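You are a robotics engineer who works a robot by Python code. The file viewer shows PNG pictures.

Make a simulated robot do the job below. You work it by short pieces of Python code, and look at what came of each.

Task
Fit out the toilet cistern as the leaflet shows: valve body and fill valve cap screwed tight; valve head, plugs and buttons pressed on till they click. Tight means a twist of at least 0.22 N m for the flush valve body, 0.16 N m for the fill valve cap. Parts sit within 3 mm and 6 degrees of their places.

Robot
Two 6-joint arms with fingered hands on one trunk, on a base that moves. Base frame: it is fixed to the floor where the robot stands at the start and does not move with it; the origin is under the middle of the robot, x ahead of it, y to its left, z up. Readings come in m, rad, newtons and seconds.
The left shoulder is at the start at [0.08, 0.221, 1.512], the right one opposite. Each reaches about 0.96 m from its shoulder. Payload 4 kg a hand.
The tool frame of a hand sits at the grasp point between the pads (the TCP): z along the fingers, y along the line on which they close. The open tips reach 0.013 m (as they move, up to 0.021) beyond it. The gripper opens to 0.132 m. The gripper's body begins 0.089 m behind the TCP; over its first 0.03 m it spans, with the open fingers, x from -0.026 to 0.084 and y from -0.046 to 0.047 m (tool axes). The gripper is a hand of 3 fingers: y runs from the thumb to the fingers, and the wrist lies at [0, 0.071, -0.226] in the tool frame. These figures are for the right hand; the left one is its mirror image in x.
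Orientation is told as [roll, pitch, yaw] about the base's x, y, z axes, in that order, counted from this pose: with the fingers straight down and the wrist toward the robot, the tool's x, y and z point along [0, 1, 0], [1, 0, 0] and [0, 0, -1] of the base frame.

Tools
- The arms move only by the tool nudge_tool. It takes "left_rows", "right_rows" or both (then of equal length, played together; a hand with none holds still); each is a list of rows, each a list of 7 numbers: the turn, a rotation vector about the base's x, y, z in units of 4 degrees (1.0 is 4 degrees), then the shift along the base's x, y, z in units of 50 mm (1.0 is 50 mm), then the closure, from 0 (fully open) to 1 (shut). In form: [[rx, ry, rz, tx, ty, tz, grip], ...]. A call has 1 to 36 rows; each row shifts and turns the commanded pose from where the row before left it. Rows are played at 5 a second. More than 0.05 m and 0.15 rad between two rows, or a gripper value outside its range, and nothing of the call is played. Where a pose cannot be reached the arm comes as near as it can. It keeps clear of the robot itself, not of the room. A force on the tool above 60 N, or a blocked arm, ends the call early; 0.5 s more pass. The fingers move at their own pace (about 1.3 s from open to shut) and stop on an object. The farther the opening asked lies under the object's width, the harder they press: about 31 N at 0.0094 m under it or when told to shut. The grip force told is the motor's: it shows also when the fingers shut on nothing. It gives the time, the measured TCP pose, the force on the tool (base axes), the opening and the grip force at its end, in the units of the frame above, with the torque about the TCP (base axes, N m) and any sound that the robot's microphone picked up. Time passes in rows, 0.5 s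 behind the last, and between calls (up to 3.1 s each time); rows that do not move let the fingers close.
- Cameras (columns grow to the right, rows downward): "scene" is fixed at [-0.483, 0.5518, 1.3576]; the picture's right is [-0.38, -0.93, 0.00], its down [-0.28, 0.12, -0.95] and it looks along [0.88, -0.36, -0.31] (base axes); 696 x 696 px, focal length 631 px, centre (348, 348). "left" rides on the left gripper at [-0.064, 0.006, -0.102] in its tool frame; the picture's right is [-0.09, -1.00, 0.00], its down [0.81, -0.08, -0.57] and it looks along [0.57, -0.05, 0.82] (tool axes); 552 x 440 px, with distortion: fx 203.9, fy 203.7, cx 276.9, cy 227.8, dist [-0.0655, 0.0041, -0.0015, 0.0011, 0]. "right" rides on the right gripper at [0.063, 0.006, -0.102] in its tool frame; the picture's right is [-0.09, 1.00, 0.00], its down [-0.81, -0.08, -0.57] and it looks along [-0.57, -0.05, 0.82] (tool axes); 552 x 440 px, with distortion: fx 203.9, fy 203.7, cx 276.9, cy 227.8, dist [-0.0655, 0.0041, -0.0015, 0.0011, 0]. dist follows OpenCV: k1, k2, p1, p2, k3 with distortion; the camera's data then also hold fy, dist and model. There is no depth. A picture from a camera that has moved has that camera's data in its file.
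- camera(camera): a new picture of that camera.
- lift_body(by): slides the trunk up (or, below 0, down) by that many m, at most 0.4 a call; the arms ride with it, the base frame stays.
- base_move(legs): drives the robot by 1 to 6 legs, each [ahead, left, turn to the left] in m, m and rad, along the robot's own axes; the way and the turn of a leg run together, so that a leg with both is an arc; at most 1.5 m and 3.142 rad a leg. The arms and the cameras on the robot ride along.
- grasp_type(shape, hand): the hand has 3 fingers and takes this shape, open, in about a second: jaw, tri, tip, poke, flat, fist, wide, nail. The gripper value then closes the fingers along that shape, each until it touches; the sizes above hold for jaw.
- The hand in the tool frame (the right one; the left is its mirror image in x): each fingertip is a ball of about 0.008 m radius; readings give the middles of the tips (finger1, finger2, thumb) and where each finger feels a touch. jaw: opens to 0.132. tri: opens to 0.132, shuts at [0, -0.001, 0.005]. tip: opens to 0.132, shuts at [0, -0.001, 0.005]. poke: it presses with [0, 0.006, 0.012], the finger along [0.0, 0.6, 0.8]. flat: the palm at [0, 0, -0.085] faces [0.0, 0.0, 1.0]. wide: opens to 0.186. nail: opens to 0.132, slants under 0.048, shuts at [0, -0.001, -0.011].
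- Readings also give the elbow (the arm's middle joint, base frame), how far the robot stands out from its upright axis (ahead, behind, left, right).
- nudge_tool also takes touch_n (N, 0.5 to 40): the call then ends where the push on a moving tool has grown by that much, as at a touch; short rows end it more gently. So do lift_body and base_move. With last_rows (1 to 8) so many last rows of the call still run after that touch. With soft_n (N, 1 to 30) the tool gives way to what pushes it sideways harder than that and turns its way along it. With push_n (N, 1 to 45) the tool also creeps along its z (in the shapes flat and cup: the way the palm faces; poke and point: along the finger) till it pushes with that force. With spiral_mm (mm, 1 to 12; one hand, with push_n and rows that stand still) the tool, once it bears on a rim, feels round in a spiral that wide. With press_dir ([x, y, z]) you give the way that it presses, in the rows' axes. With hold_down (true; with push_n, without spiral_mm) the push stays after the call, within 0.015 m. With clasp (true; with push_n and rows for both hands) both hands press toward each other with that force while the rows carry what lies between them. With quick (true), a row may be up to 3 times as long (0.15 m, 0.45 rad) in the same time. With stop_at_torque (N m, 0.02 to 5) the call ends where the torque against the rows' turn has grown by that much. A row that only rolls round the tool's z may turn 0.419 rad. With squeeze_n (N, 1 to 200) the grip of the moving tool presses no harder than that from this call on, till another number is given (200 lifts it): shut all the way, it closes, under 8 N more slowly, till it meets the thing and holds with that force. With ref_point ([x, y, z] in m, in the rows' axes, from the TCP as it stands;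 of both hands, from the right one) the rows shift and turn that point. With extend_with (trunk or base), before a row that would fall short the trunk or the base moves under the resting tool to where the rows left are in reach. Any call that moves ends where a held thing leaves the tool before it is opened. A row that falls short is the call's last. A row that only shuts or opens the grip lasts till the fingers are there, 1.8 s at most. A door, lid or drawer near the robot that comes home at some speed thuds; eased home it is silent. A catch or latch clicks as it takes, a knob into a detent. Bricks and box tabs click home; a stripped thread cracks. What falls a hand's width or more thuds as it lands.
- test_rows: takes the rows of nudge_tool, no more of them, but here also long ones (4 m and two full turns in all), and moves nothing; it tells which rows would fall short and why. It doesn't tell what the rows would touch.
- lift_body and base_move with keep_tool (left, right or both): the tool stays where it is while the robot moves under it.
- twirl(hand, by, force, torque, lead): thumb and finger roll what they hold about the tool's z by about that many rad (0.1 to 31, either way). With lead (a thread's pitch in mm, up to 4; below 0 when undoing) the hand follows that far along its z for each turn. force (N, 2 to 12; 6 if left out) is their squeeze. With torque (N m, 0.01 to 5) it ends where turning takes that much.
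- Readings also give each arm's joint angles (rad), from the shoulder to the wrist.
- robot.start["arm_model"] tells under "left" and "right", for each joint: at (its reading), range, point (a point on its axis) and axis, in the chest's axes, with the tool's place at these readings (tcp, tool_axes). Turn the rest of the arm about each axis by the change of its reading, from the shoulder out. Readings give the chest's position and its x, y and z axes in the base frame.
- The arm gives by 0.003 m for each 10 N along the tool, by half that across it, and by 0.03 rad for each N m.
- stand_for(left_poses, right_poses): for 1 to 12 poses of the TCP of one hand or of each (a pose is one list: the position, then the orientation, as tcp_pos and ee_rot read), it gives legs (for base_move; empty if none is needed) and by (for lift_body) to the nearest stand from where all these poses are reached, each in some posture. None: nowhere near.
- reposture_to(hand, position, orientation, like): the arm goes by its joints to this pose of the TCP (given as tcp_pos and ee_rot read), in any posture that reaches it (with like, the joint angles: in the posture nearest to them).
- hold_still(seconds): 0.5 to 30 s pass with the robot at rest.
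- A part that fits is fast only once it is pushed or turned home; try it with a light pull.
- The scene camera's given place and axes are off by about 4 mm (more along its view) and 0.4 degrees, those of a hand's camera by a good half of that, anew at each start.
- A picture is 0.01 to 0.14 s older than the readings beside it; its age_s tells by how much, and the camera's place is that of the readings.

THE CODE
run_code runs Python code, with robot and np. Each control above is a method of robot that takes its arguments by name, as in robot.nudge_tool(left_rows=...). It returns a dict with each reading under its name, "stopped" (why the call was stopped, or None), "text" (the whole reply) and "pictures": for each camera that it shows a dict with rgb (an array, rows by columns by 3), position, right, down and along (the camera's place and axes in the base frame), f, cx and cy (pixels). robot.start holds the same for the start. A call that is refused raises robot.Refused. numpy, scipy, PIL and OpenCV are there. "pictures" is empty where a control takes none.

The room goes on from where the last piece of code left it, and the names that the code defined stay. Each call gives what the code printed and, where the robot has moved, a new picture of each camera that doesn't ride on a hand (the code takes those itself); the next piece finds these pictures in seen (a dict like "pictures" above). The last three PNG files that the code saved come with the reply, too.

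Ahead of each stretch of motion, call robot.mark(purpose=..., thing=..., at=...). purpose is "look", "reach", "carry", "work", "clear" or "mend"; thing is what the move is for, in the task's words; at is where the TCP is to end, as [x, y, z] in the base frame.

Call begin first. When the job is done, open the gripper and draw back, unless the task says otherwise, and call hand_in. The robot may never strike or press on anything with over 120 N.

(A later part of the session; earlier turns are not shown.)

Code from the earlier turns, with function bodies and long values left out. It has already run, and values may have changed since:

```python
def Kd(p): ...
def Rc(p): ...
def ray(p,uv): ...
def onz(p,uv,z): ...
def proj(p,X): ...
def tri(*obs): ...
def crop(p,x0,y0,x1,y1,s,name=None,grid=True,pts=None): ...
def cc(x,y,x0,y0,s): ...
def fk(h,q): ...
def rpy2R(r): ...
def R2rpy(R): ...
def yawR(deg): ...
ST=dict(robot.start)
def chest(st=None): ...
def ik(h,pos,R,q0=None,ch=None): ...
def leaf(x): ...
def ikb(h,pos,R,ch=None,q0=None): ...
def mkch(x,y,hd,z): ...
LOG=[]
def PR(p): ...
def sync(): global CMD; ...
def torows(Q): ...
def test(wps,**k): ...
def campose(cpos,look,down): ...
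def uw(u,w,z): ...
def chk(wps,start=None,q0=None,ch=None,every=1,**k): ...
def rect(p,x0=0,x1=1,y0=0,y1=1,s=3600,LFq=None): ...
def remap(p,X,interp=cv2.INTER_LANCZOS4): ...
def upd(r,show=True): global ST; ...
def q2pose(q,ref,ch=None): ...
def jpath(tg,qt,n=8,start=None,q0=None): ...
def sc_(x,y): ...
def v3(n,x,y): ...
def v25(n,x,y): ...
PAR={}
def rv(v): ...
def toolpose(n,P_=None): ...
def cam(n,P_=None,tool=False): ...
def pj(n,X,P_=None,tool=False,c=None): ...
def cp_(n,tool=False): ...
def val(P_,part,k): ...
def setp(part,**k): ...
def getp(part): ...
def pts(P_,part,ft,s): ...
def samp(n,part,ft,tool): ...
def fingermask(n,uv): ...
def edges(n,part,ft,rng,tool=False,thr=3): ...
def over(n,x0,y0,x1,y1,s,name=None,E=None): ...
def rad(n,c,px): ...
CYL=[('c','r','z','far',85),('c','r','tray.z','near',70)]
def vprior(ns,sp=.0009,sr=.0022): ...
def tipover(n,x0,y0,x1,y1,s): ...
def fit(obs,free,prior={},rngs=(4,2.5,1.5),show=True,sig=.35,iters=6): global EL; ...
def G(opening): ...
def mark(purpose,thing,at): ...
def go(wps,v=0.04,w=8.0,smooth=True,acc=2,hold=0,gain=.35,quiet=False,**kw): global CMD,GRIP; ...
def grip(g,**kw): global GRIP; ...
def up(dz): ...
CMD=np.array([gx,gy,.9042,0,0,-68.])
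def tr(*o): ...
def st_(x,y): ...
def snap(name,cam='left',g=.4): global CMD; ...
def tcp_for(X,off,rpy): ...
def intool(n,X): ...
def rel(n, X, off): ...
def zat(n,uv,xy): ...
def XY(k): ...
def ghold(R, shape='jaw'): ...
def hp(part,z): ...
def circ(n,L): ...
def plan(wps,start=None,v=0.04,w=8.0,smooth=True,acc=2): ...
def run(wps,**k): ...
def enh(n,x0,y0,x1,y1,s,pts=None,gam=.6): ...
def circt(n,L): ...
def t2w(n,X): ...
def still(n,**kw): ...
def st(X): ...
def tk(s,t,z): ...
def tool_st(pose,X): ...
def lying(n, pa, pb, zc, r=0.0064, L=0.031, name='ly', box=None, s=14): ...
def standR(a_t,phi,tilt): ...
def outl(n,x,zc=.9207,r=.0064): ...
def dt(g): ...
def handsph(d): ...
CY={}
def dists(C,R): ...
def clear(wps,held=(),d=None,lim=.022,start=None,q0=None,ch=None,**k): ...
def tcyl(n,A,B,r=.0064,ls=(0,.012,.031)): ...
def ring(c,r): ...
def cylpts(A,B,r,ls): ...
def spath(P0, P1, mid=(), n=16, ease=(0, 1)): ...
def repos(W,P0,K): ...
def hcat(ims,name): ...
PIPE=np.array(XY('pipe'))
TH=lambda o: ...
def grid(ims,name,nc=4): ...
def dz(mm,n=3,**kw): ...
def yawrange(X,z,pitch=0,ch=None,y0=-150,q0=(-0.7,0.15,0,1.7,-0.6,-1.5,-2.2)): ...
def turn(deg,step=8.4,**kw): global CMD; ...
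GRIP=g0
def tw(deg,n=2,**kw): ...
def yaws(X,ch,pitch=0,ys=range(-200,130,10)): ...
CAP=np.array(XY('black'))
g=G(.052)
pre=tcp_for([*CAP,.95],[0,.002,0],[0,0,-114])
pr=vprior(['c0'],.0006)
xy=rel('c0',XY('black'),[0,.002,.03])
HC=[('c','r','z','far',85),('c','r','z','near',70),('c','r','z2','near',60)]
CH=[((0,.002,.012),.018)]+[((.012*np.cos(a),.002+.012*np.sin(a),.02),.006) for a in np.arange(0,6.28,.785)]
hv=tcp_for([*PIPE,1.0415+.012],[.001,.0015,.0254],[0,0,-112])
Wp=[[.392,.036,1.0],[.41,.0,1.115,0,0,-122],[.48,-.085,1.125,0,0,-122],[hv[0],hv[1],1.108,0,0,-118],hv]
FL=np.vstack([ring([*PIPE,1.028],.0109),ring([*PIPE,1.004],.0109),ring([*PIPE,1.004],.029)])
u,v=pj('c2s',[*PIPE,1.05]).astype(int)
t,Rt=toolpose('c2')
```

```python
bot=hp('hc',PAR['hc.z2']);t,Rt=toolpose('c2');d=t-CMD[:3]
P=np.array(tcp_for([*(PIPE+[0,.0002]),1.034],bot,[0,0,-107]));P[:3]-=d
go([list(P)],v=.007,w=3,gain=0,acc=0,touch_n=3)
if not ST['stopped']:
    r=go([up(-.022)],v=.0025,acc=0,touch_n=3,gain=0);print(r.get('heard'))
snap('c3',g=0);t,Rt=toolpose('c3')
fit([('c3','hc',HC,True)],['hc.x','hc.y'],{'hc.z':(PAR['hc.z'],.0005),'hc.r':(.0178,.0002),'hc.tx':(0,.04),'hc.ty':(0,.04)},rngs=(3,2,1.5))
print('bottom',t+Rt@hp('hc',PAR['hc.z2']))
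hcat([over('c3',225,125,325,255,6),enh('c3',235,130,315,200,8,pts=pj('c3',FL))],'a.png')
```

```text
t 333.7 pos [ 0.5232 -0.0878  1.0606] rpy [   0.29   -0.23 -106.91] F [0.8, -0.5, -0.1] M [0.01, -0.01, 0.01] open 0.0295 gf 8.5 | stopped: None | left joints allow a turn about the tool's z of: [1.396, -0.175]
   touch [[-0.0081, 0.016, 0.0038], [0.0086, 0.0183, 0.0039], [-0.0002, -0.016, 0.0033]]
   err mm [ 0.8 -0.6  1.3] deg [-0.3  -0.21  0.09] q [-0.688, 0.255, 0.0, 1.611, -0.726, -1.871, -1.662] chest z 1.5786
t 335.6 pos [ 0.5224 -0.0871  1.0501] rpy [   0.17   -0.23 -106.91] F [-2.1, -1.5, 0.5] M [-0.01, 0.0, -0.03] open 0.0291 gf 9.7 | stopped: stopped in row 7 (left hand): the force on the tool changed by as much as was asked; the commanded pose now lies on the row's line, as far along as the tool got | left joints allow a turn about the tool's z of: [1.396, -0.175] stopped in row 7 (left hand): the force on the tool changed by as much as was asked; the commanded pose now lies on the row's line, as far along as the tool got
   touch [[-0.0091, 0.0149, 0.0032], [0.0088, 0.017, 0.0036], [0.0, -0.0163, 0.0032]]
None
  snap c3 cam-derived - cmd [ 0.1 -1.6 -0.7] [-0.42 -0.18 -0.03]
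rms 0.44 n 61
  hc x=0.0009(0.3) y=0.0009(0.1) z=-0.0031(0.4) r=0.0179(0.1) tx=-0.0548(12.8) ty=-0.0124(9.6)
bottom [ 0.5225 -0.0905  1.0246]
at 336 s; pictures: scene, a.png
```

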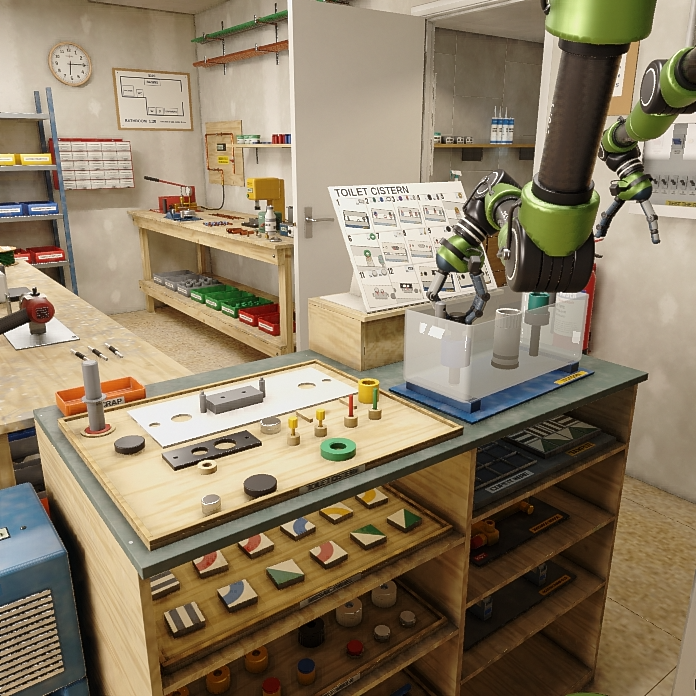

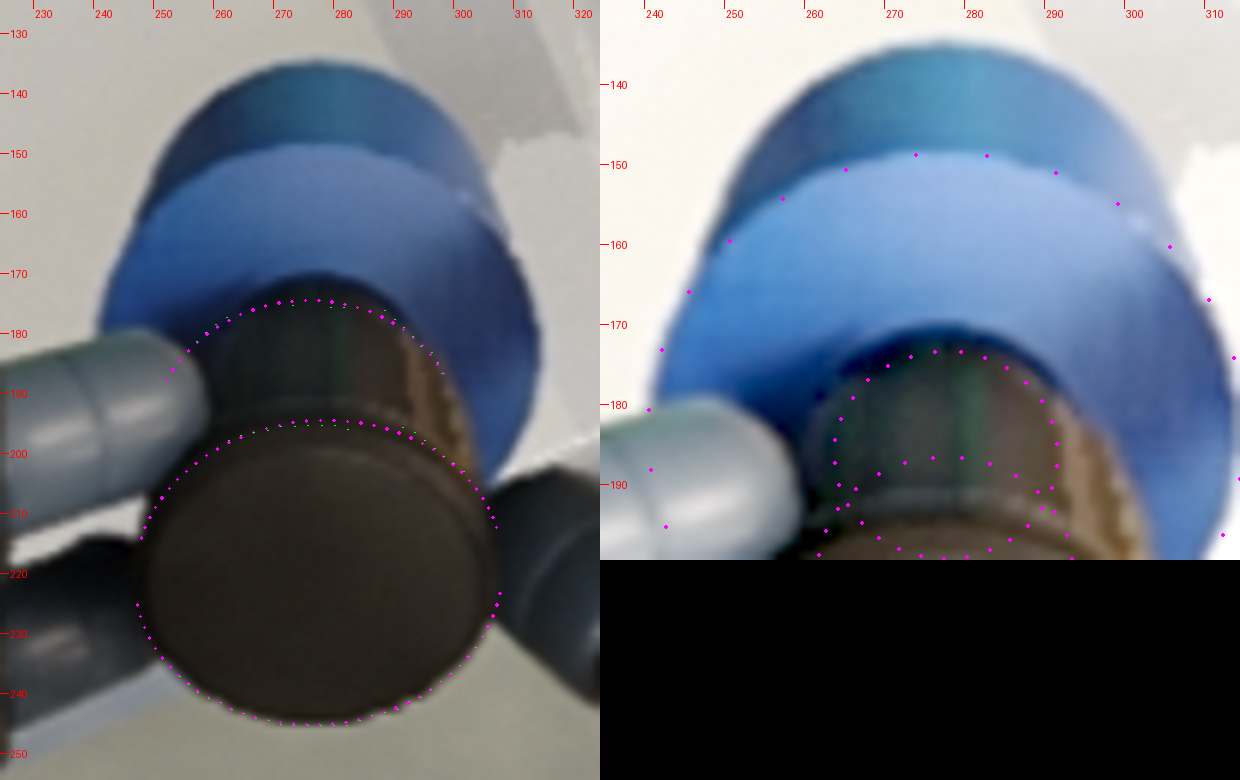

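```python
def turn(deg,step=8.4,ax=None,shift=(0,0),**kw):
    global CMD
    n=int(np.ceil(abs(deg)/step));rows=[[0,0,deg/n/4,shift[0]/n/.05,shift[1]/n/.05,0,GRIP]]*n
    if ax is not None: kw['ref_point']=[float(x) for x in PR(CMD)@np.array(ax)]
    y0=CMD[5];z0=ST['left_tcp_pos'][2]
    r=robot.nudge_tool(left_rows=rows,**kw);upd(r)
    CMD[5]=y0+deg*(.5 if r['stopped'] else 1);sync()
    print('   turned',round(CMD[5]-y0,1),'dz mm',round((ST['left_tcp_pos'][2]-z0)*1e3,1),'M',ST['left_moment'],'q',ST['left_joint angles'],r.get('heard'));return r
mark('work','fill valve cap',list(CMD[:3]))
r=turn(-76,ax=[.0008,.001,0],shift=(-.0004,-.0003),push_n=3,stop_at_torque=.13)
snap('c4',g=0);snap('c4s','scene')
hcat([enh('c4',225,125,325,255,6),enh('c4s',u-20,v-25,u+20,v+25,12,gam=1)],'a.png')
```

```text
t 338.3 pos [ 0.5248 -0.0879  1.0484] rpy [  0.17   0.   176.93] F [0.1, -0.3, 1.6] M [0.0, -0.02, 0.03] open 0.0287 gf 8.3 | stopped: None | left joints allow a turn about the tool's z of: [0.0, -1.571]
   touch [[-0.0092, 0.0147, 0.0037], [0.0091, 0.0168, 0.0047], [0.0, -0.0164, 0.0028]]
   turned -76.1 dz mm -1.7 M [0.0, -0.02, 0.03] q [-0.576, 0.068, 0.0, 1.815, -0.173, -1.206, -2.876] None
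  snap c4 cam-derived - cmd [-1.6  0.   0.2] [ 0.08  0.17 -0.03]
at 338 s; pictures: scene, a.png
```

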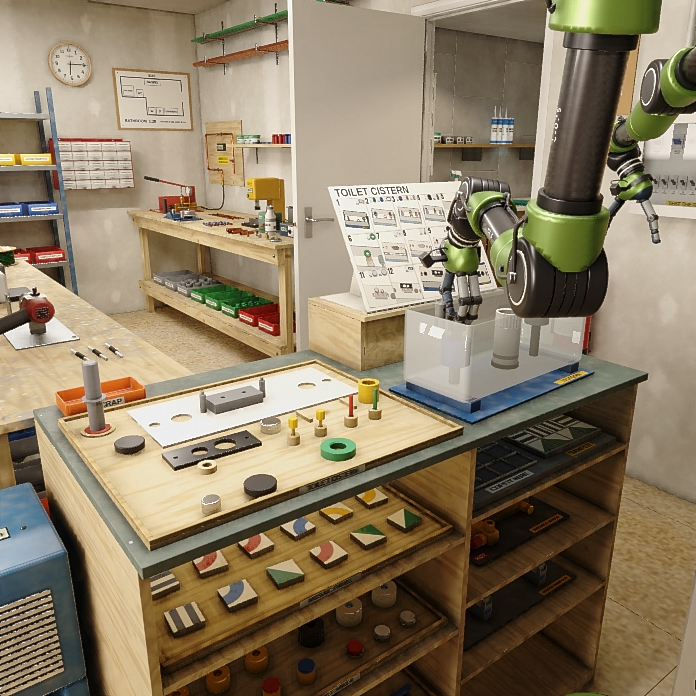

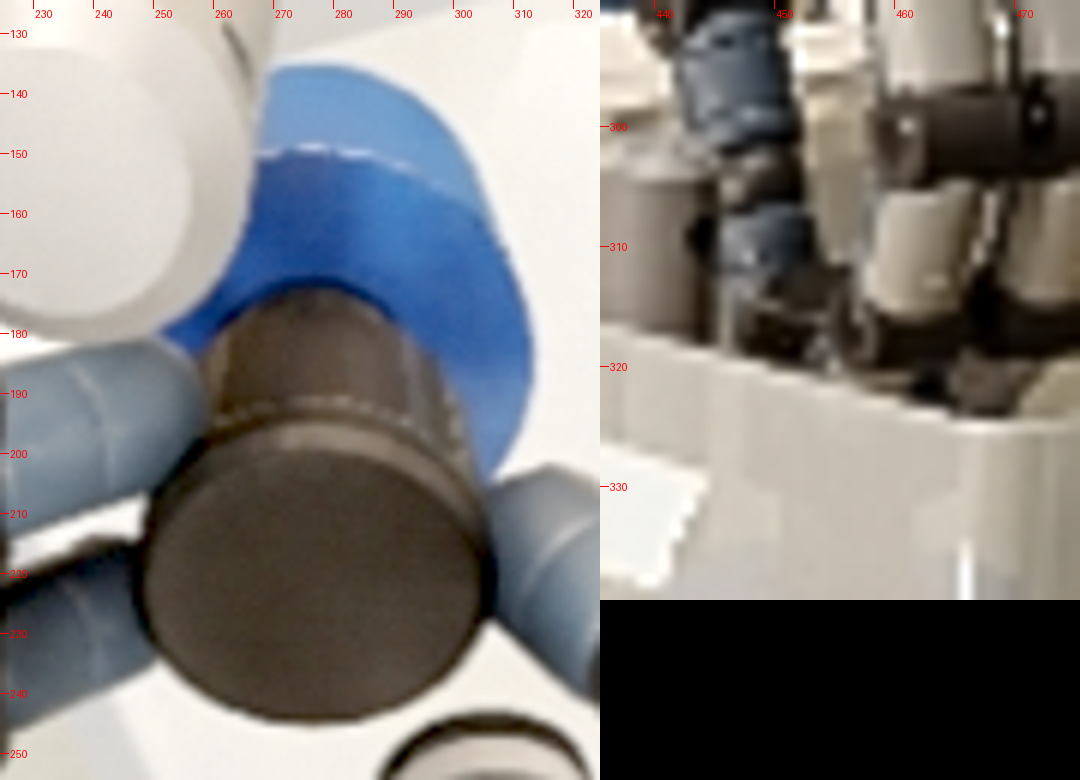

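```python
def windback(deg,o,ax,dz_=.001,sq=12):
    global GRIP
    n=int(np.ceil(abs(deg)/8.4));g=G(o)
    rows=[[0,0,0,0,0,0,g]]+[[0,0,deg/n/4,0,0,dz_/n/.05,g]]*n+[[0,0,0,0,0,0,1.]]
    y0=CMD[5];r=robot.nudge_tool(left_rows=rows,ref_point=[float(x) for x in PR(CMD)@np.array(ax)],squeeze_n=sq);upd(r);GRIP=1.
    CMD[5]=y0+deg;sync();return r
AX=[.0008,.001,0];total=76
for k in range(2):
    r=windback(76,.044,AX)
    if r['stopped'] or np.linalg.norm(ST['left_force'])>6: break
    y0=CMD[5];r=turn(-76,ax=AX,push_n=3,stop_at_torque=.13);total+=y0-CMD[5]
    if r['stopped']: break
print('total',total)
snap('c5',g=0);snap('c5s','scene')
hcat([enh('c5',225,125,325,255,6),enh('c5s',u-20,v-25,u+20,v+25,12,gam=1)],'a.png')
```

```text
t 343.3 pos [ 0.5222 -0.0869  1.0493] rpy [   0.17   -0.23 -107.09] F [-1.3, -0.5, -0.4] M [-0.03, 0.01, 0.01] open 0.0294 gf 12.0 | stopped: None | left joints allow a turn about the tool's z of: [1.396, -0.175]
   touch [[-0.0083, 0.0174, 0.0049], [0.0101, 0.017, 0.004], [0.001, -0.0162, 0.0044]]
t 346.0 pos [ 0.5245 -0.0872  1.0486] rpy [  0.    -0.34 176.93] F [1.1, -0.2, 2.1] M [-0.01, -0.02, 0.05] open 0.0295 gf 12.4 | stopped: None | left joints allow a turn about the tool's z of: [0.0, -1.571]
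   touch [[-0.0082, 0.0175, 0.0051], [0.01, 0.0171, 0.0051], [0.0016, -0.0171, 0.0034]]
   turned -76.0 dz mm -0.7 M [-0.01, -0.02, 0.05] q [-0.578, 0.07, 0.0, 1.812, -0.175, -1.208, -2.875] None
t 350.9 pos [ 0.5232 -0.0855  1.0483] rpy [   0.63   -0.11 -106.97] F [0.8, -1.2, 0.2] M [-0.03, 0.05, 0.01] open 0.0289 gf 11.9 | stopped: None | left joints allow a turn about the tool's z of: [1.396, -0.175]
   touch [[-0.0088, 0.0171, 0.005], [0.0089, 0.0169, 0.004], [-0.0003, -0.0158, 0.0031]]
t 353.6 pos [ 0.5254 -0.0889  1.0476] rpy [  0.34  -0.29 176.81] F [0.4, -2.5, 2.8] M [-0.01, 0.02, 0.06] open 0.0289 gf 12.5 | stopped: None | left joints allow a turn about the tool's z of: [0.0, -1.571]
   touch [[-0.0089, 0.0168, 0.0051], [0.0087, 0.0168, 0.0046], [0.0001, -0.0153, 0.003]]
   turned -76.2 dz mm -0.7 M [-0.01, 0.02, 0.06] q [-0.574, 0.068, 0.0, 1.808, -0.168, -1.199, -2.878] None
total 228.19882502535415
  snap c5 cam-derived - cmd [-1.   1.2 -0.9] [-0.03 -0.11 -0.13]
at 354 s; pictures: scene, a.png
```

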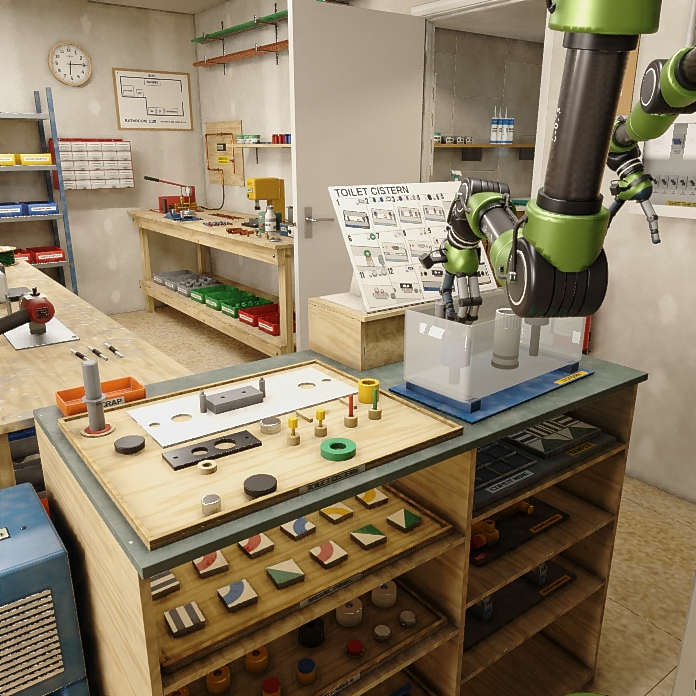

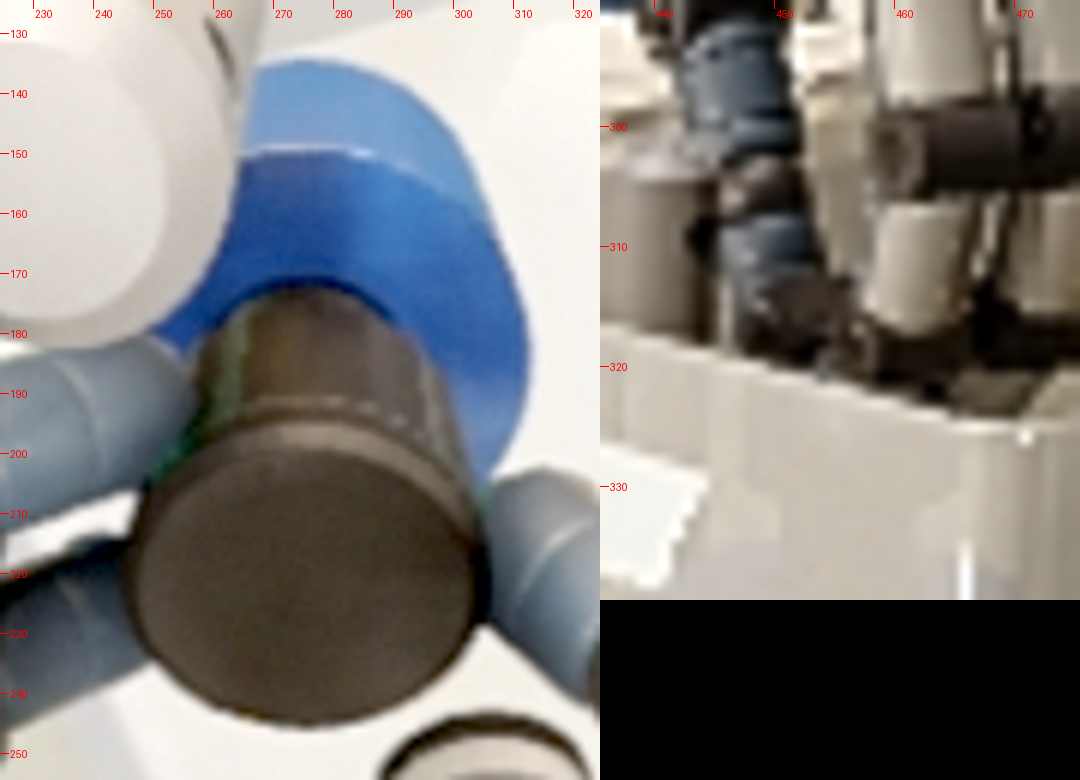

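```python
for k in range(3):
    r=windback(76,.044,AX,sq=15)
    if r['stopped'] or np.linalg.norm(ST['left_force'])>6: break
    y0=CMD[5];r=turn(-76,ax=AX,push_n=3,stop_at_torque=.13);total+=y0-CMD[5]
    if r['stopped'] or ST['left_moment'][2]>.11: break
print('total',total)
snap('c6',g=0)
hcat([enh('c6',225,125,325,255,6)],'a.png')
```

```text
t 358.2 pos [ 0.5233 -0.087   1.0461] rpy [   0.46    0.   -107.03] F [-0.7, 1.1, 0.8] M [-0.05, 0.04, 0.01] open 0.0295 gf 15.4 | stopped: None | left joints allow a turn about the tool's z of: [1.396, -0.175]
   touch [[-0.0084, 0.0173, 0.0047], [0.0087, 0.0175, 0.0047], [0.0015, -0.0154, 0.0032]]
t 360.9 pos [ 0.5257 -0.0875  1.0453] rpy [  0.46   0.17 176.93] F [1.2, -2.0, 2.2] M [-0.01, 0.04, 0.06] open 0.0294 gf 15.4 | stopped: None | left joints allow a turn about the tool's z of: [0.0, -1.571]
   touch [[-0.0085, 0.0175, 0.0046], [0.01, 0.0184, 0.0058], [0.001, -0.0162, 0.004]]
   turned -76.0 dz mm -0.8 M [-0.01, 0.04, 0.06] q [-0.574, 0.065, 0.0, 1.808, -0.171, -1.189, -2.875] None
t 365.8 pos [ 0.5229 -0.0863  1.0439] rpy [   0.17   -0.34 -107.14] F [1.2, 0.2, -0.3] M [-0.05, 0.03, 0.0] open 0.029 gf 15.4 | stopped: None | left joints allow a turn about the tool's z of: [1.396, -0.175]
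   touch [[-0.0096, 0.0165, 0.0052], [0.0086, 0.0174, 0.005], [-0.0007, -0.0146, 0.0032]]
t 368.5 pos [ 0.5255 -0.0886  1.0434] rpy [  0.46  -0.29 176.99] F [0.4, -2.9, 1.6] M [-0.03, -0.02, 0.07] open 0.029 gf 14.6 | stopped: None | left joints allow a turn about the tool's z of: [0.0, -1.571]
   touch [[-0.0086, 0.0172, 0.0053], [0.0094, 0.0165, 0.0046], [0.0003, -0.0156, 0.0027]]
   turned -75.9 dz mm -0.5 M [-0.03, -0.02, 0.07] q [-0.574, 0.068, 0.0, 1.799, -0.169, -1.192, -2.873] None
t 373.5 pos [ 0.5225 -0.0875  1.043 ] rpy [   0.29   -0.23 -107.03] F [-2.4, -2.6, -0.5] M [-0.07, 0.0, 0.0] open 0.0311 gf 15.3 | stopped: None | left joints allow a turn about the tool's z of: [1.396, -0.175]
   touch [[-0.0083, 0.0171, 0.0049], [0.01, 0.0177, 0.0043], [0.0013, -0.016, 0.0034]]
t 376.2 pos [ 0.5251 -0.0896  1.0438] rpy [  0.29  -0.4  176.99] F [2.2, -0.4, 2.2] M [0.0, 0.01, 0.06] open 0.0305 gf 15.2 | stopped: None | left joints allow a turn about the tool's z of: [0.0, -1.571]
   touch [[-0.0071, 0.0171, 0.0054], [0.0103, 0.017, 0.0049], [0.0014, -0.0166, 0.002]]
   turned -76.0 dz mm 0.8 M [0.0, 0.01, 0.06] q [-0.574, 0.066, 0.0, 1.798, -0.173, -1.192, -2.873] None
total 456.0959921067938
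  snap c6 cam-derived - cmd [-0.4  2.3 -2.1] [ 0.04 -0.04 -0.13]
at 376 s; pictures: scene, a.png
```

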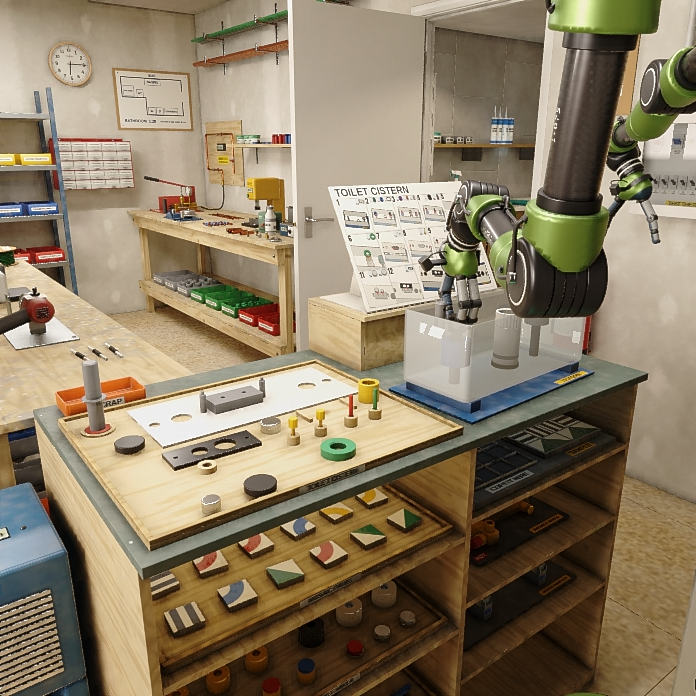

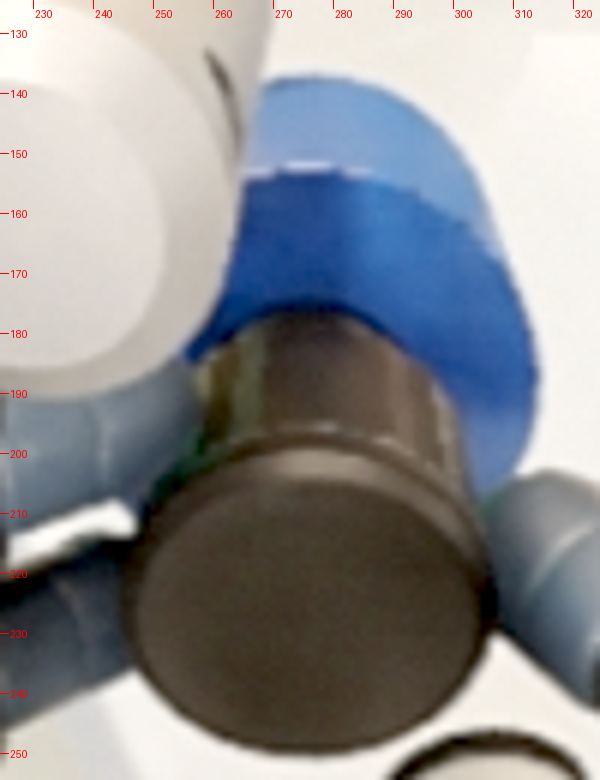

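```python
setp('fl',x=PIPE[0]-.0008,y=PIPE[1],z=1.004,z0=.954,r=.029)
setp('cw',x=PIPE[0],y=PIPE[1],r=.0178,z=1.05)
ims=[]
for n,z0 in (('c3',1.0522),('c4',1.0512),('c5',1.050),('c6',1.048)):
    for k in [k for k in PAR if k.startswith(f'v.{n}.')]: del PAR[k]
    PAR['cw.z']=z0
    obs=[(n,'cw',[('c','r','z','far',85),('c','r','z','near',60)]),(n,'fl',[('c','r','z',(-10,70)),('c','r','z0',(-10,60))]),(n,'postL',[('c','rt','z','all')])]
    pr=vprior([n]);pr.update({'fl.x':(PIPE[0]-.0008,.0006),'fl.y':(PIPE[1],.0006)})
    fit(obs[:2],['cw.z'],pr,rngs=(3,2,1.5),show=False);print(n,round(PAR['cw.z'],4),toolpose(n)[0],[round(PAR[f'v.{n}.{i}'],4) for i in range(3)])
    ims.append(over(n,225,125,325,255,4))
hcat(ims,'a.png')
```

```text
c3 1.0534 [ 0.523  -0.088   1.0494] [0.0005, 0.0002, -0.0002]
c4 1.0517 [ 0.524  -0.0875  1.0486] [0.0001, 0.0004, 0.0001]
c5 1.0508 [ 0.5248 -0.0881  1.0468] [0.0004, -0.0004, 0.0001]
c6 1.0494 [ 0.5244 -0.0871  1.0419] [-0.0003, 0.0002, 0.0002]
at 376 s; pictures: a.png
```

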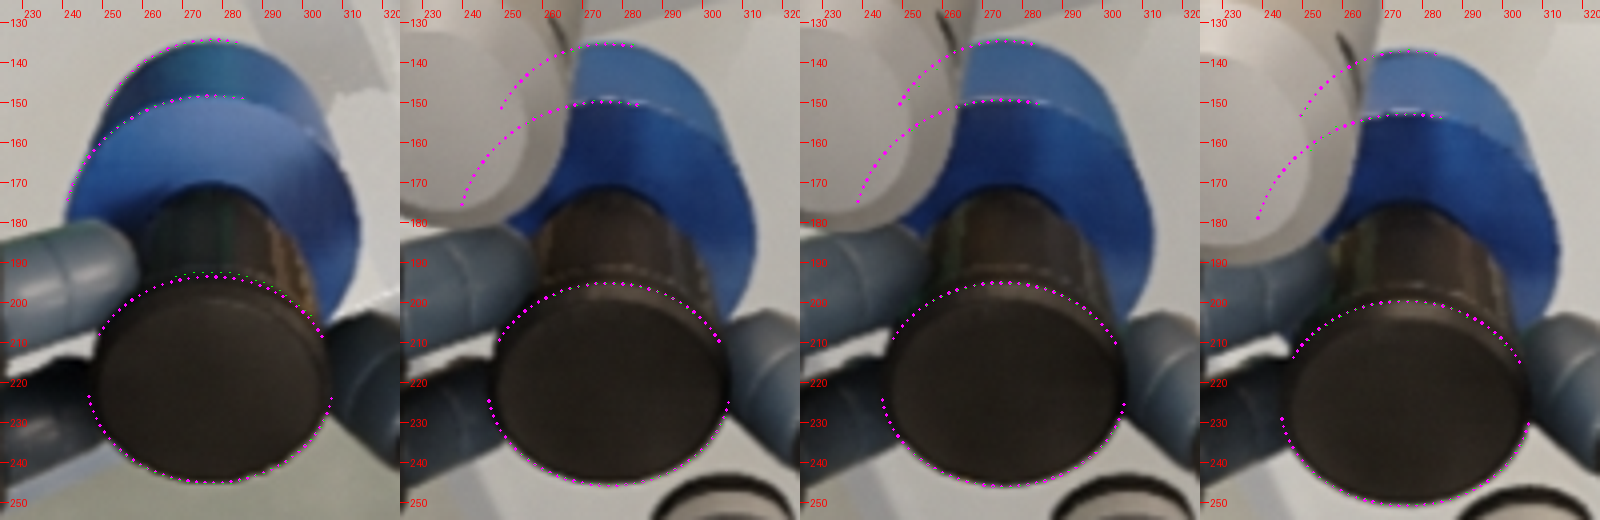

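```python
for k in range(3):
    r=windback(76,.044,AX,sq=15,dz_=.004 if k==0 else .0018)
    if r['stopped'] or np.linalg.norm(ST['left_force'])>6: break
    y0=CMD[5];r=turn(-76,ax=AX,push_n=2,stop_at_torque=.13);total+=y0-CMD[5]
    if r['stopped'] or ST['left_moment'][2]>.11: break
print('total',total)
snap('c7',g=0)
hcat([enh('c7',225,125,325,255,6)],'a.png')
```

```text
t 380.9 pos [ 0.523  -0.0864  1.0457] rpy [   0.4    -0.17 -107.14] F [1.1, 0.3, 0.6] M [-0.03, 0.03, -0.03] open 0.0285 gf 14.5 | stopped: None | left joints allow a turn about the tool's z of: [1.396, -0.175]
   touch [[-0.0096, 0.0184, 0.0049], [0.0095, 0.018, 0.0048], [-0.0006, -0.0149, 0.004]]
t 383.6 pos [ 0.5256 -0.0881  1.0449] rpy [  0.29  -0.29 176.87] F [2.5, -3.1, 0.8] M [-0.01, -0.02, 0.06] open 0.0291 gf 14.9 | stopped: None | left joints allow a turn about the tool's z of: [0.0, -1.571]
   touch [[-0.0093, 0.0169, 0.0048], [0.0089, 0.0181, 0.0054], [-0.0003, -0.0146, 0.0034]]
   turned -76.0 dz mm -0.8 M [-0.01, -0.02, 0.06] q [-0.574, 0.068, 0.0, 1.801, -0.168, -1.194, -2.878] None
t 388.5 pos [ 0.5234 -0.0868  1.0452] rpy [   0.52   -0.11 -107.14] F [0.3, -0.8, -0.8] M [-0.02, 0.04, 0.03] open 0.0305 gf 10.4 | stopped: None | left joints allow a turn about the tool's z of: [1.396, -0.175]
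   touch [[-0.0104, 0.0183, 0.0045], [0.0083, 0.0177, 0.0048], [-0.0004, -0.016, 0.0031]]
t 391.1 pos [ 0.5246 -0.0887  1.0439] rpy [  0.46  -0.34 177.16] F [-0.2, -4.2, 1.0] M [-0.02, 0.08, 0.0] open 0.0313 gf 14.5 | stopped: None | left joints allow a turn about the tool's z of: [0.0, -1.571]
   touch [[-0.0081, 0.0167, 0.0034], [0.0088, 0.0178, 0.0047], [0.0019, -0.0172, 0.0035]]
   turned -75.7 dz mm -1.3 M [-0.02, 0.08, 0.0] q [-0.572, 0.07, 0.0, 1.799, -0.169, -1.194, -2.871] None
t 395.9 pos [ 0.5241 -0.0861  1.0446] rpy [   0.17   -0.23 -106.97] F [-0.2, 0.3, 0.2] M [-0.02, 0.01, -0.03] open 0.0272 gf 14.8 | stopped: None | left joints allow a turn about the tool's z of: [1.396, -0.175]
   touch [[-0.0091, 0.0189, 0.0048], [0.0089, 0.0179, 0.0048], [-0.0012, -0.0155, 0.0046]]
t 398.6 pos [ 0.5257 -0.0876  1.0442] rpy [  0.52  -0.11 176.93] F [-2.3, -5.2, 1.8] M [-0.04, 0.06, 0.03] open 0.0276 gf 15.0 | stopped: None | left joints allow a turn about the tool's z of: [0.0, -1.571]
   touch [[-0.0089, 0.0181, 0.0049], [0.0085, 0.0175, 0.0048], [0.0005, -0.0152, 0.0031]]
   turned -76.1 dz mm -0.4 M [-0.04, 0.06, 0.03] q [-0.572, 0.068, 0.0, 1.799, -0.166, -1.187, -2.875] None
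total 683.8785676292073
  snap c7 cam-derived - cmd [-0.5 -1.6 -1.6] [-0.07 -0.02 -0.11]
at 399 s; pictures: scene, a.png
```

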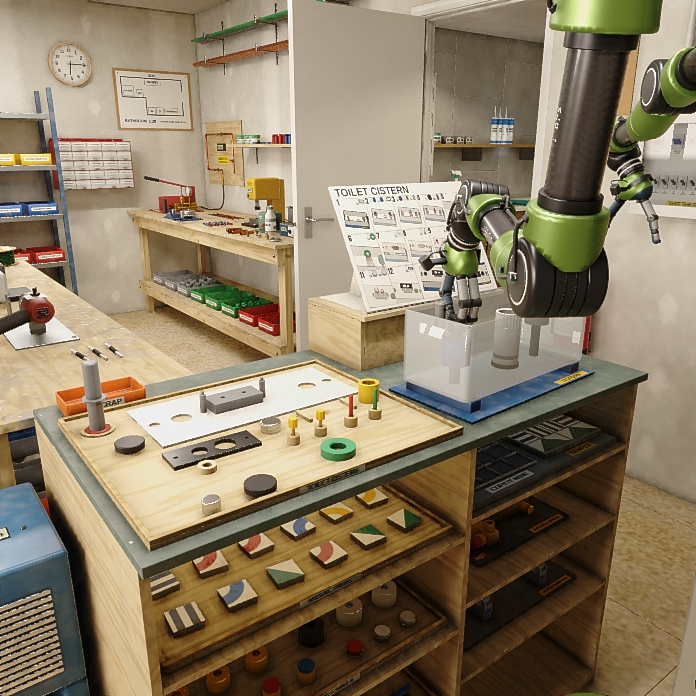

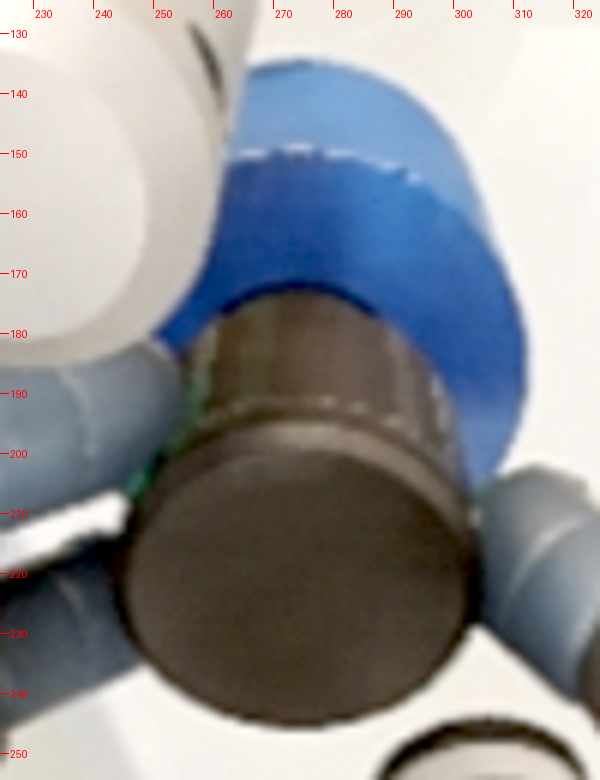

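```python
def caph(n,z0):
    for k in [k for k in PAR if k.startswith(f'v.{n}.')]: del PAR[k]
    PAR['cw.z']=z0
    obs=[(n,'cw',[('c','r','z','far',85),('c','r','z','near',60)]),(n,'fl',[('c','r','z',(-70,10)),('c','r','z0',(-60,10))])]
    pr=vprior([n]);pr.update({'fl.x':(PIPE[0]-.0008,.0003),'fl.y':(PIPE[1],.0003)})
    fit(obs,['cw.z'],pr,rngs=(3,2,1.5),show=False);print(n,round(PAR['cw.z'],4),toolpose(n)[0],[round(PAR[f'v.{n}.{i}'],4) for i in range(3)])
    return over(n,225,125,325,255,4)
hcat([caph(n,z) for n,z in (('c4',1.0512),('c5',1.050),('c6',1.048),('c7',1.047))],'a.png')
```

```text
c4 1.0518 [ 0.5239 -0.0877  1.0486] [0.0001, 0.0002, 0.0001]
c5 1.051 [ 0.5247 -0.0882  1.0468] [0.0004, -0.0006, 0.0001]
c6 1.0496 [ 0.5244 -0.0873  1.0419] [-0.0003, -0.0, 0.0002]
c7 1.0481 [ 0.5256 -0.0887  1.043 ] [0.0003, 0.0005, 0.0004]
at 399 s; pictures: a.png
```

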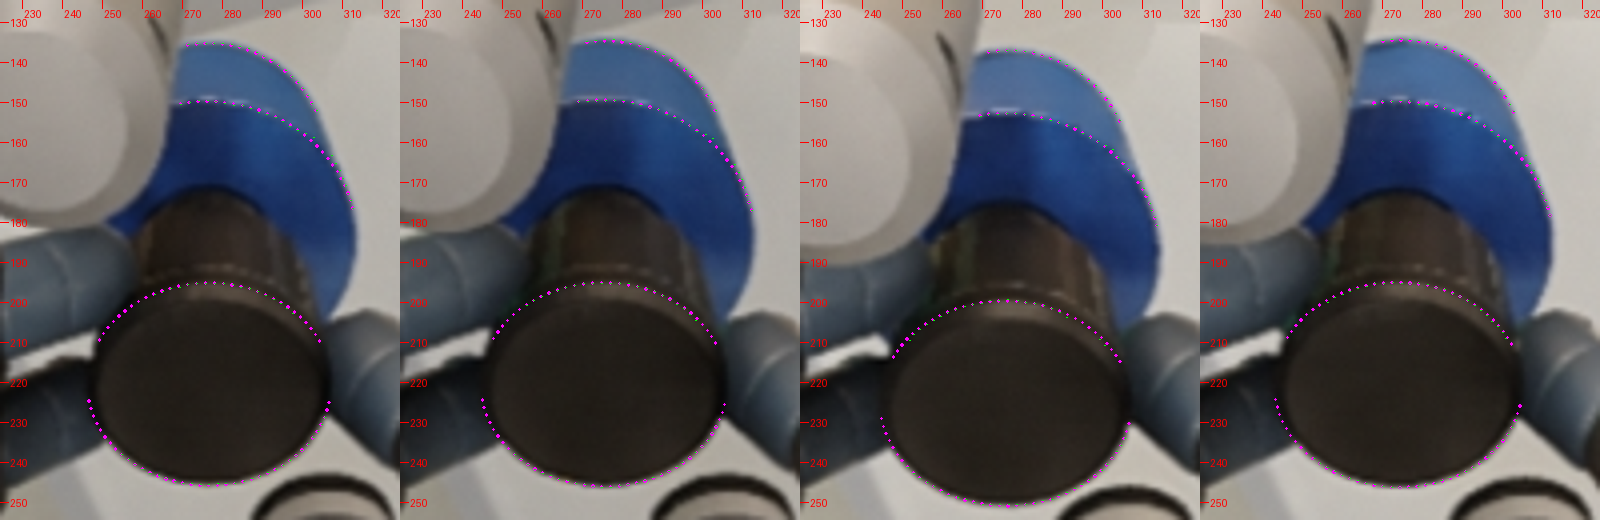

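```python
def windback(deg,o,ax,dz_=.001,sq=12,shift=(0,0)):
    global GRIP
    n=int(np.ceil(abs(deg)/8.4));g=G(o)
    rows=[[0,0,0,0,0,0,g]]+[[0,0,deg/n/4,shift[0]/n/.05,shift[1]/n/.05,dz_/n/.05,g]]*n+[[0,0,0,0,0,0,1.]]
    y0=CMD[5];r=robot.nudge_tool(left_rows=rows,ref_point=[float(x) for x in PR(CMD)@np.array(ax)],squeeze_n=sq);upd(r,show=bool(r['stopped']));GRIP=1.
    CMD[5]=y0+deg;sync();return r
for k in range(3):
    r=windback(76,.044,AX,sq=15,dz_=.0018,shift=(-.0004,-.0007) if k==0 else (0,0))
    if r['stopped'] or np.linalg.norm(ST['left_force'])>6: break
    y0=CMD[5];r=turn(-76,ax=AX,push_n=2,stop_at_torque=.13);total+=y0-CMD[5]
    if r['stopped'] or ST['left_moment'][2]>.11: break
print('total',total)
snap('c8',g=0);caph('c8',1.047).save('a.png')
```

```text
t 406.2 pos [ 0.5244 -0.0912  1.0426] rpy [  0.69  -0.29 176.76] F [-1.4, -4.0, 2.1] M [-0.02, 0.04, 0.08] open 0.0295 gf 14.6 | stopped: None | left joints allow a turn about the tool's z of: [0.0, -1.571]
   touch [[-0.0103, 0.0176, 0.0057], [0.0078, 0.0178, 0.0044], [0.0002, -0.0153, 0.0028]]
   turned -76.0 dz mm -0.9 M [-0.02, 0.04, 0.08] q [-0.574, 0.07, 0.0, 1.796, -0.168, -1.19, -2.871] None
t 414.0 pos [ 0.5254 -0.0899  1.0431] rpy [  0.34  -0.34 177.04] F [-0.9, -5.2, 1.5] M [0.01, 0.05, 0.04] open 0.0294 gf 15.2 | stopped: None | left joints allow a turn about the tool's z of: [0.0, -1.571]
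   touch [[-0.0092, 0.0171, 0.0052], [0.009, 0.0169, 0.0047], [-0.0001, -0.0149, 0.0027]]
   turned -75.8 dz mm 0.3 M [0.01, 0.05, 0.04] q [-0.576, 0.07, 0.0, 1.794, -0.171, -1.189, -2.869] None
t 421.3 pos [ 0.5256 -0.0906  1.0416] rpy [  0.4   -0.06 176.81] F [-1.8, -4.9, 1.0] M [-0.05, 0.03, 0.07] open 0.0298 gf 15.4 | stopped: None | left joints allow a turn about the tool's z of: [0.0, -1.571]
   touch [[-0.0101, 0.0182, 0.0052], [0.0077, 0.0185, 0.0057], [-0.0002, -0.0152, 0.003]]
   turned -76.0 dz mm -3.2 M [-0.05, 0.03, 0.07] q [-0.576, 0.068, 0.0, 1.794, -0.171, -1.183, -2.873] None
total 911.6611431516208
  snap c8 cam-derived - cmd [-0.8  0.4  0.9] [ 0.01 -0.05  0.01]
c8 1.0476 [ 0.5254 -0.0898  1.0424] [0.0005, 0.0004, -0.0001]
at 421 s; pictures: scene, a.png
```

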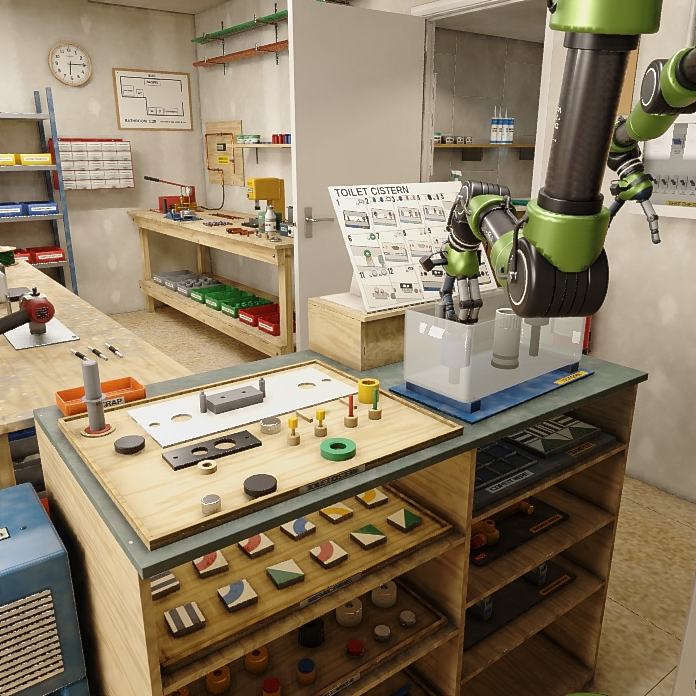

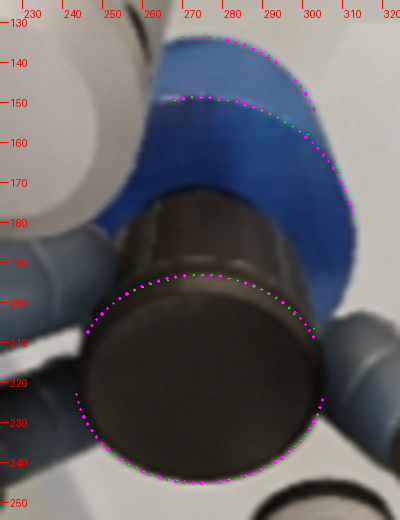

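```python
print([(d['time'],d['heard']) for d in LOG if d.get('heard')])
snap('c8s','scene')
hcat([enh(n,255,140,300,205,8,gam=.5) for n in ('c4','c5','c6','c7','c8')],'a.png')
hcat([enh(n,u-20,v-15,u+20,v+30,12,gam=1.5) for n in ('c2s','c4s','c8s')],'b.png')
```

```text
[(156.2, 'thud')]
at 421 s; pictures: a.png, b.png
```

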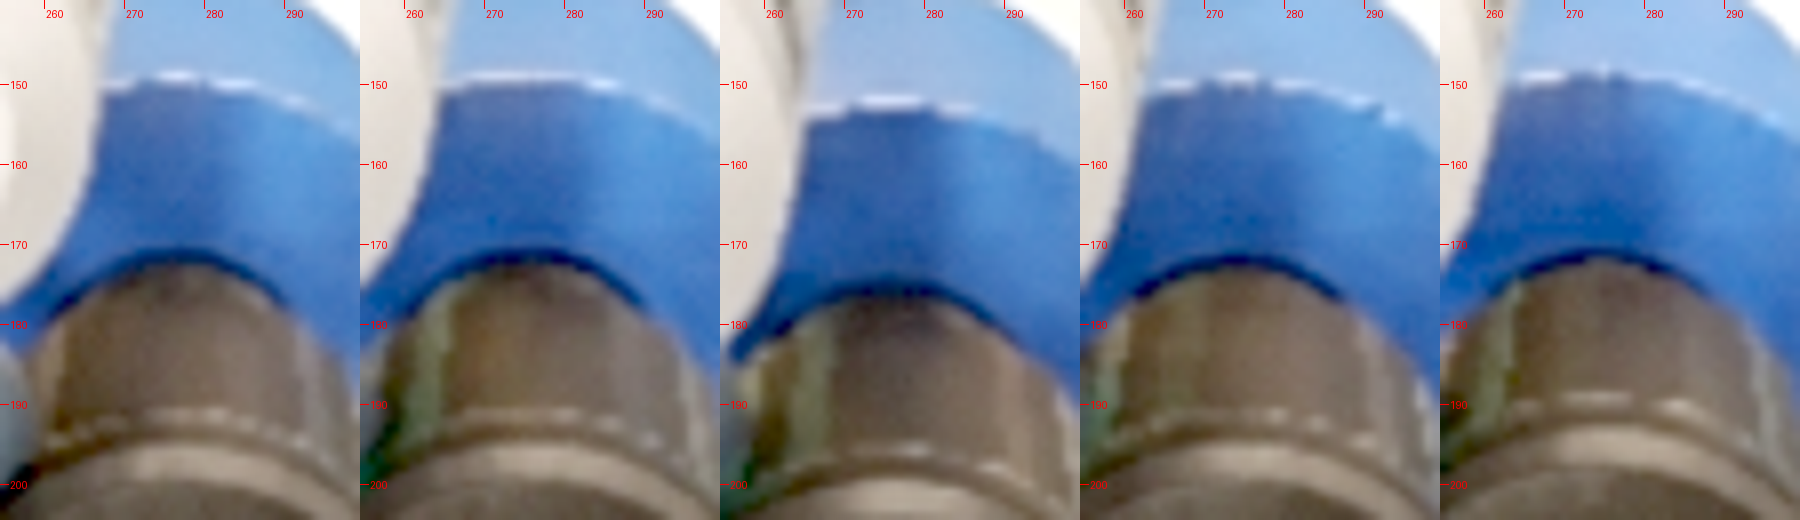

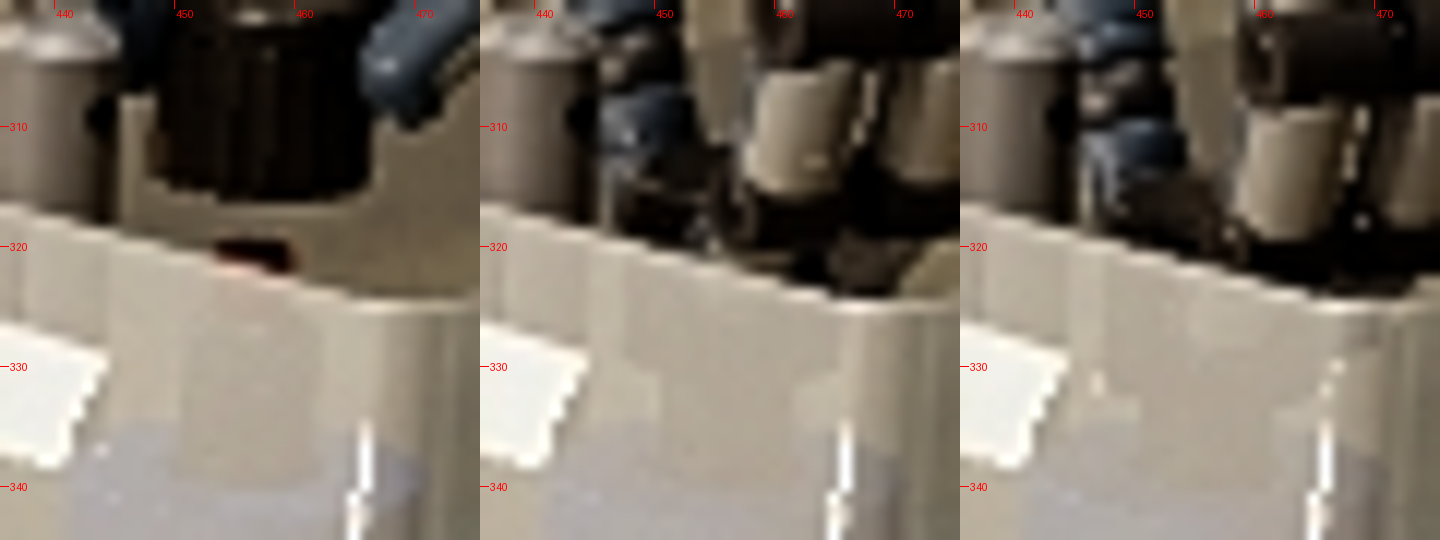

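```python
AX=[.0013,.0012,0]
for k in range(4):
    r=windback(76,.044,AX,sq=15,dz_=.0016,shift=(0,-.0005) if k==0 else (0,0))
    if r['stopped'] or np.linalg.norm(ST['left_force'])>6: break
    y0=CMD[5];r=turn(-76,ax=AX,push_n=2,stop_at_torque=.13);total+=y0-CMD[5]
    if r['stopped'] or ST['left_moment'][2]>.11: break
print('total',total)
snap('c9',g=0);caph('c9',1.046).save('a.png')
```

```text
t 428.6 pos [ 0.5257 -0.0891  1.042 ] rpy [  0.23  -0.46 176.81] F [-3.8, -3.0, 1.8] M [-0.03, 0.11, 0.06] open 0.0277 gf 15.0 | stopped: None | left joints allow a turn about the tool's z of: [0.0, -1.571]
   touch [[-0.0099, 0.018, 0.0054], [0.0088, 0.0175, 0.005], [0.0, -0.0147, 0.0042]]
   turned -76.0 dz mm -1.3 M [-0.03, 0.11, 0.06] q [-0.576, 0.072, 0.0, 1.791, -0.169, -1.189, -2.875] None
t 436.3 pos [ 0.5266 -0.0895  1.0419] rpy [  0.4   -0.46 177.1 ] F [-3.0, -4.0, 2.8] M [0.01, 0.1, 0.09] open 0.0306 gf 15.0 | stopped: None | left joints allow a turn about the tool's z of: [0.0, -1.571]
   touch [[-0.0106, 0.0168, 0.0051], [0.0077, 0.018, 0.0049], [0.0012, -0.0162, 0.0025]]
   turned -75.6 dz mm -1.4 M [0.01, 0.1, 0.09] q [-0.574, 0.072, 0.0, 1.789, -0.171, -1.189, -2.869] None
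t 442.6 pos [ 0.5245 -0.0873  1.0424] rpy [   0.29   -0.29 -120.78] F [0.1, 0.6, 1.3] M [-0.05, 0.01, -0.2] open 0.0292 gf 15.2 | stopped: stopped in row 4 (left hand): the torque grew by the amount asked; the commanded pose is now the measured one | left joints allow a turn about the tool's z of: [1.047, -0.524] stopped in row 4 (left hand): the torque grew by the amount asked; the commanded pose is now the measured one
   touch [[-0.0083, 0.018, 0.0049], [0.0096, 0.0169, 0.0041], [-0.0002, -0.0152, 0.0032]]
   turned -13.2 dz mm -0.2 M [-0.05, 0.01, -0.2] q [-0.686, 0.206, 0.0, 1.623, -0.693, -1.689, -1.817] None
total 1076.5223354493662
  snap c9 cam-derived - cmd [-0.4  0.2 -0.6] [-0.06  0.05 -0.  ]
c9 1.0468 [ 0.5241 -0.0872  1.0424] [-0.0001, -0.0, 0.0003]
at 443 s; pictures: scene, a.png
```

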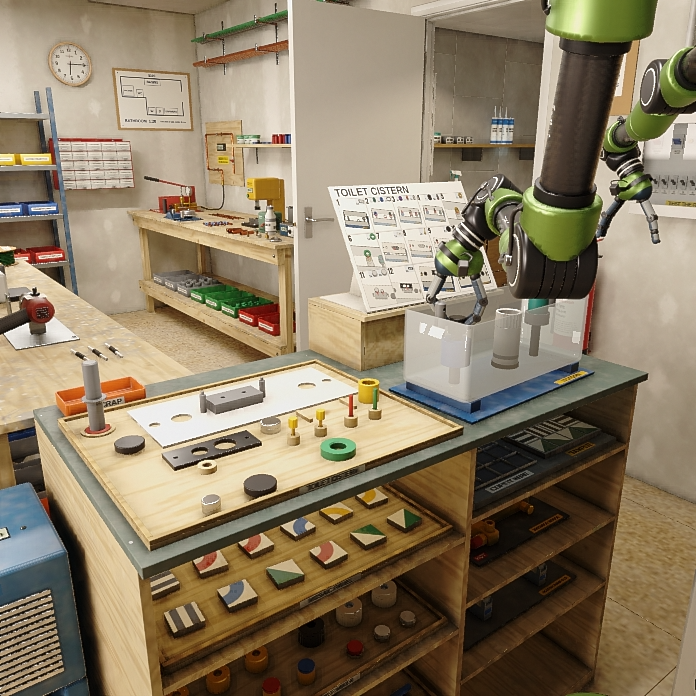

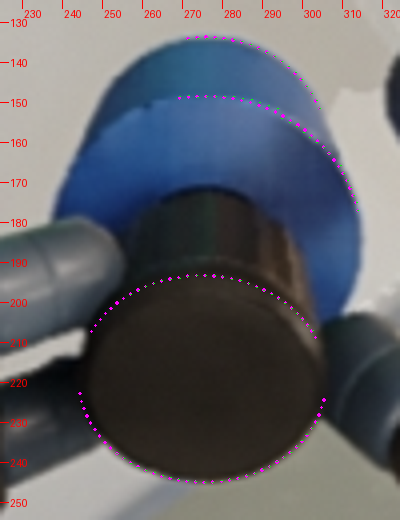

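```python
m=tw(-5,0)
for k in range(6):
    if m>.235: break
    m=tw(-2 if m<.15 else -1.5,0)
m=tw(0,2);sync();snap('c10',g=0)
hcat([enh(n,245,165,310,205,10,gam=.5) for n in ('c9','c10')],'a.png')
```

```text
tw -5 yaw -125.19 z 1.0425 M [-0.03, 0.03, 0.12] F [1.2, -0.2, 1.4] None None
tw -2 yaw -126.74 z 1.0426 M [-0.03, -0.02, 0.18] F [0.6, -1.9, -0.3] None None
tw -1.5 yaw -128.4 z 1.0426 M [0.03, -0.01, 0.28] F [2.9, -1.8, -0.4] None None
tw 0 yaw -128.46 z 1.0426 M [0.0, -0.03, 0.24] F [2.32, -1.72, 0.08] None None
  snap c10 cam-derived - cmd [-1.3 -0.2 -1. ] [ 0.01 -0.06  0.01]
at 446 s; pictures: scene, a.png
```

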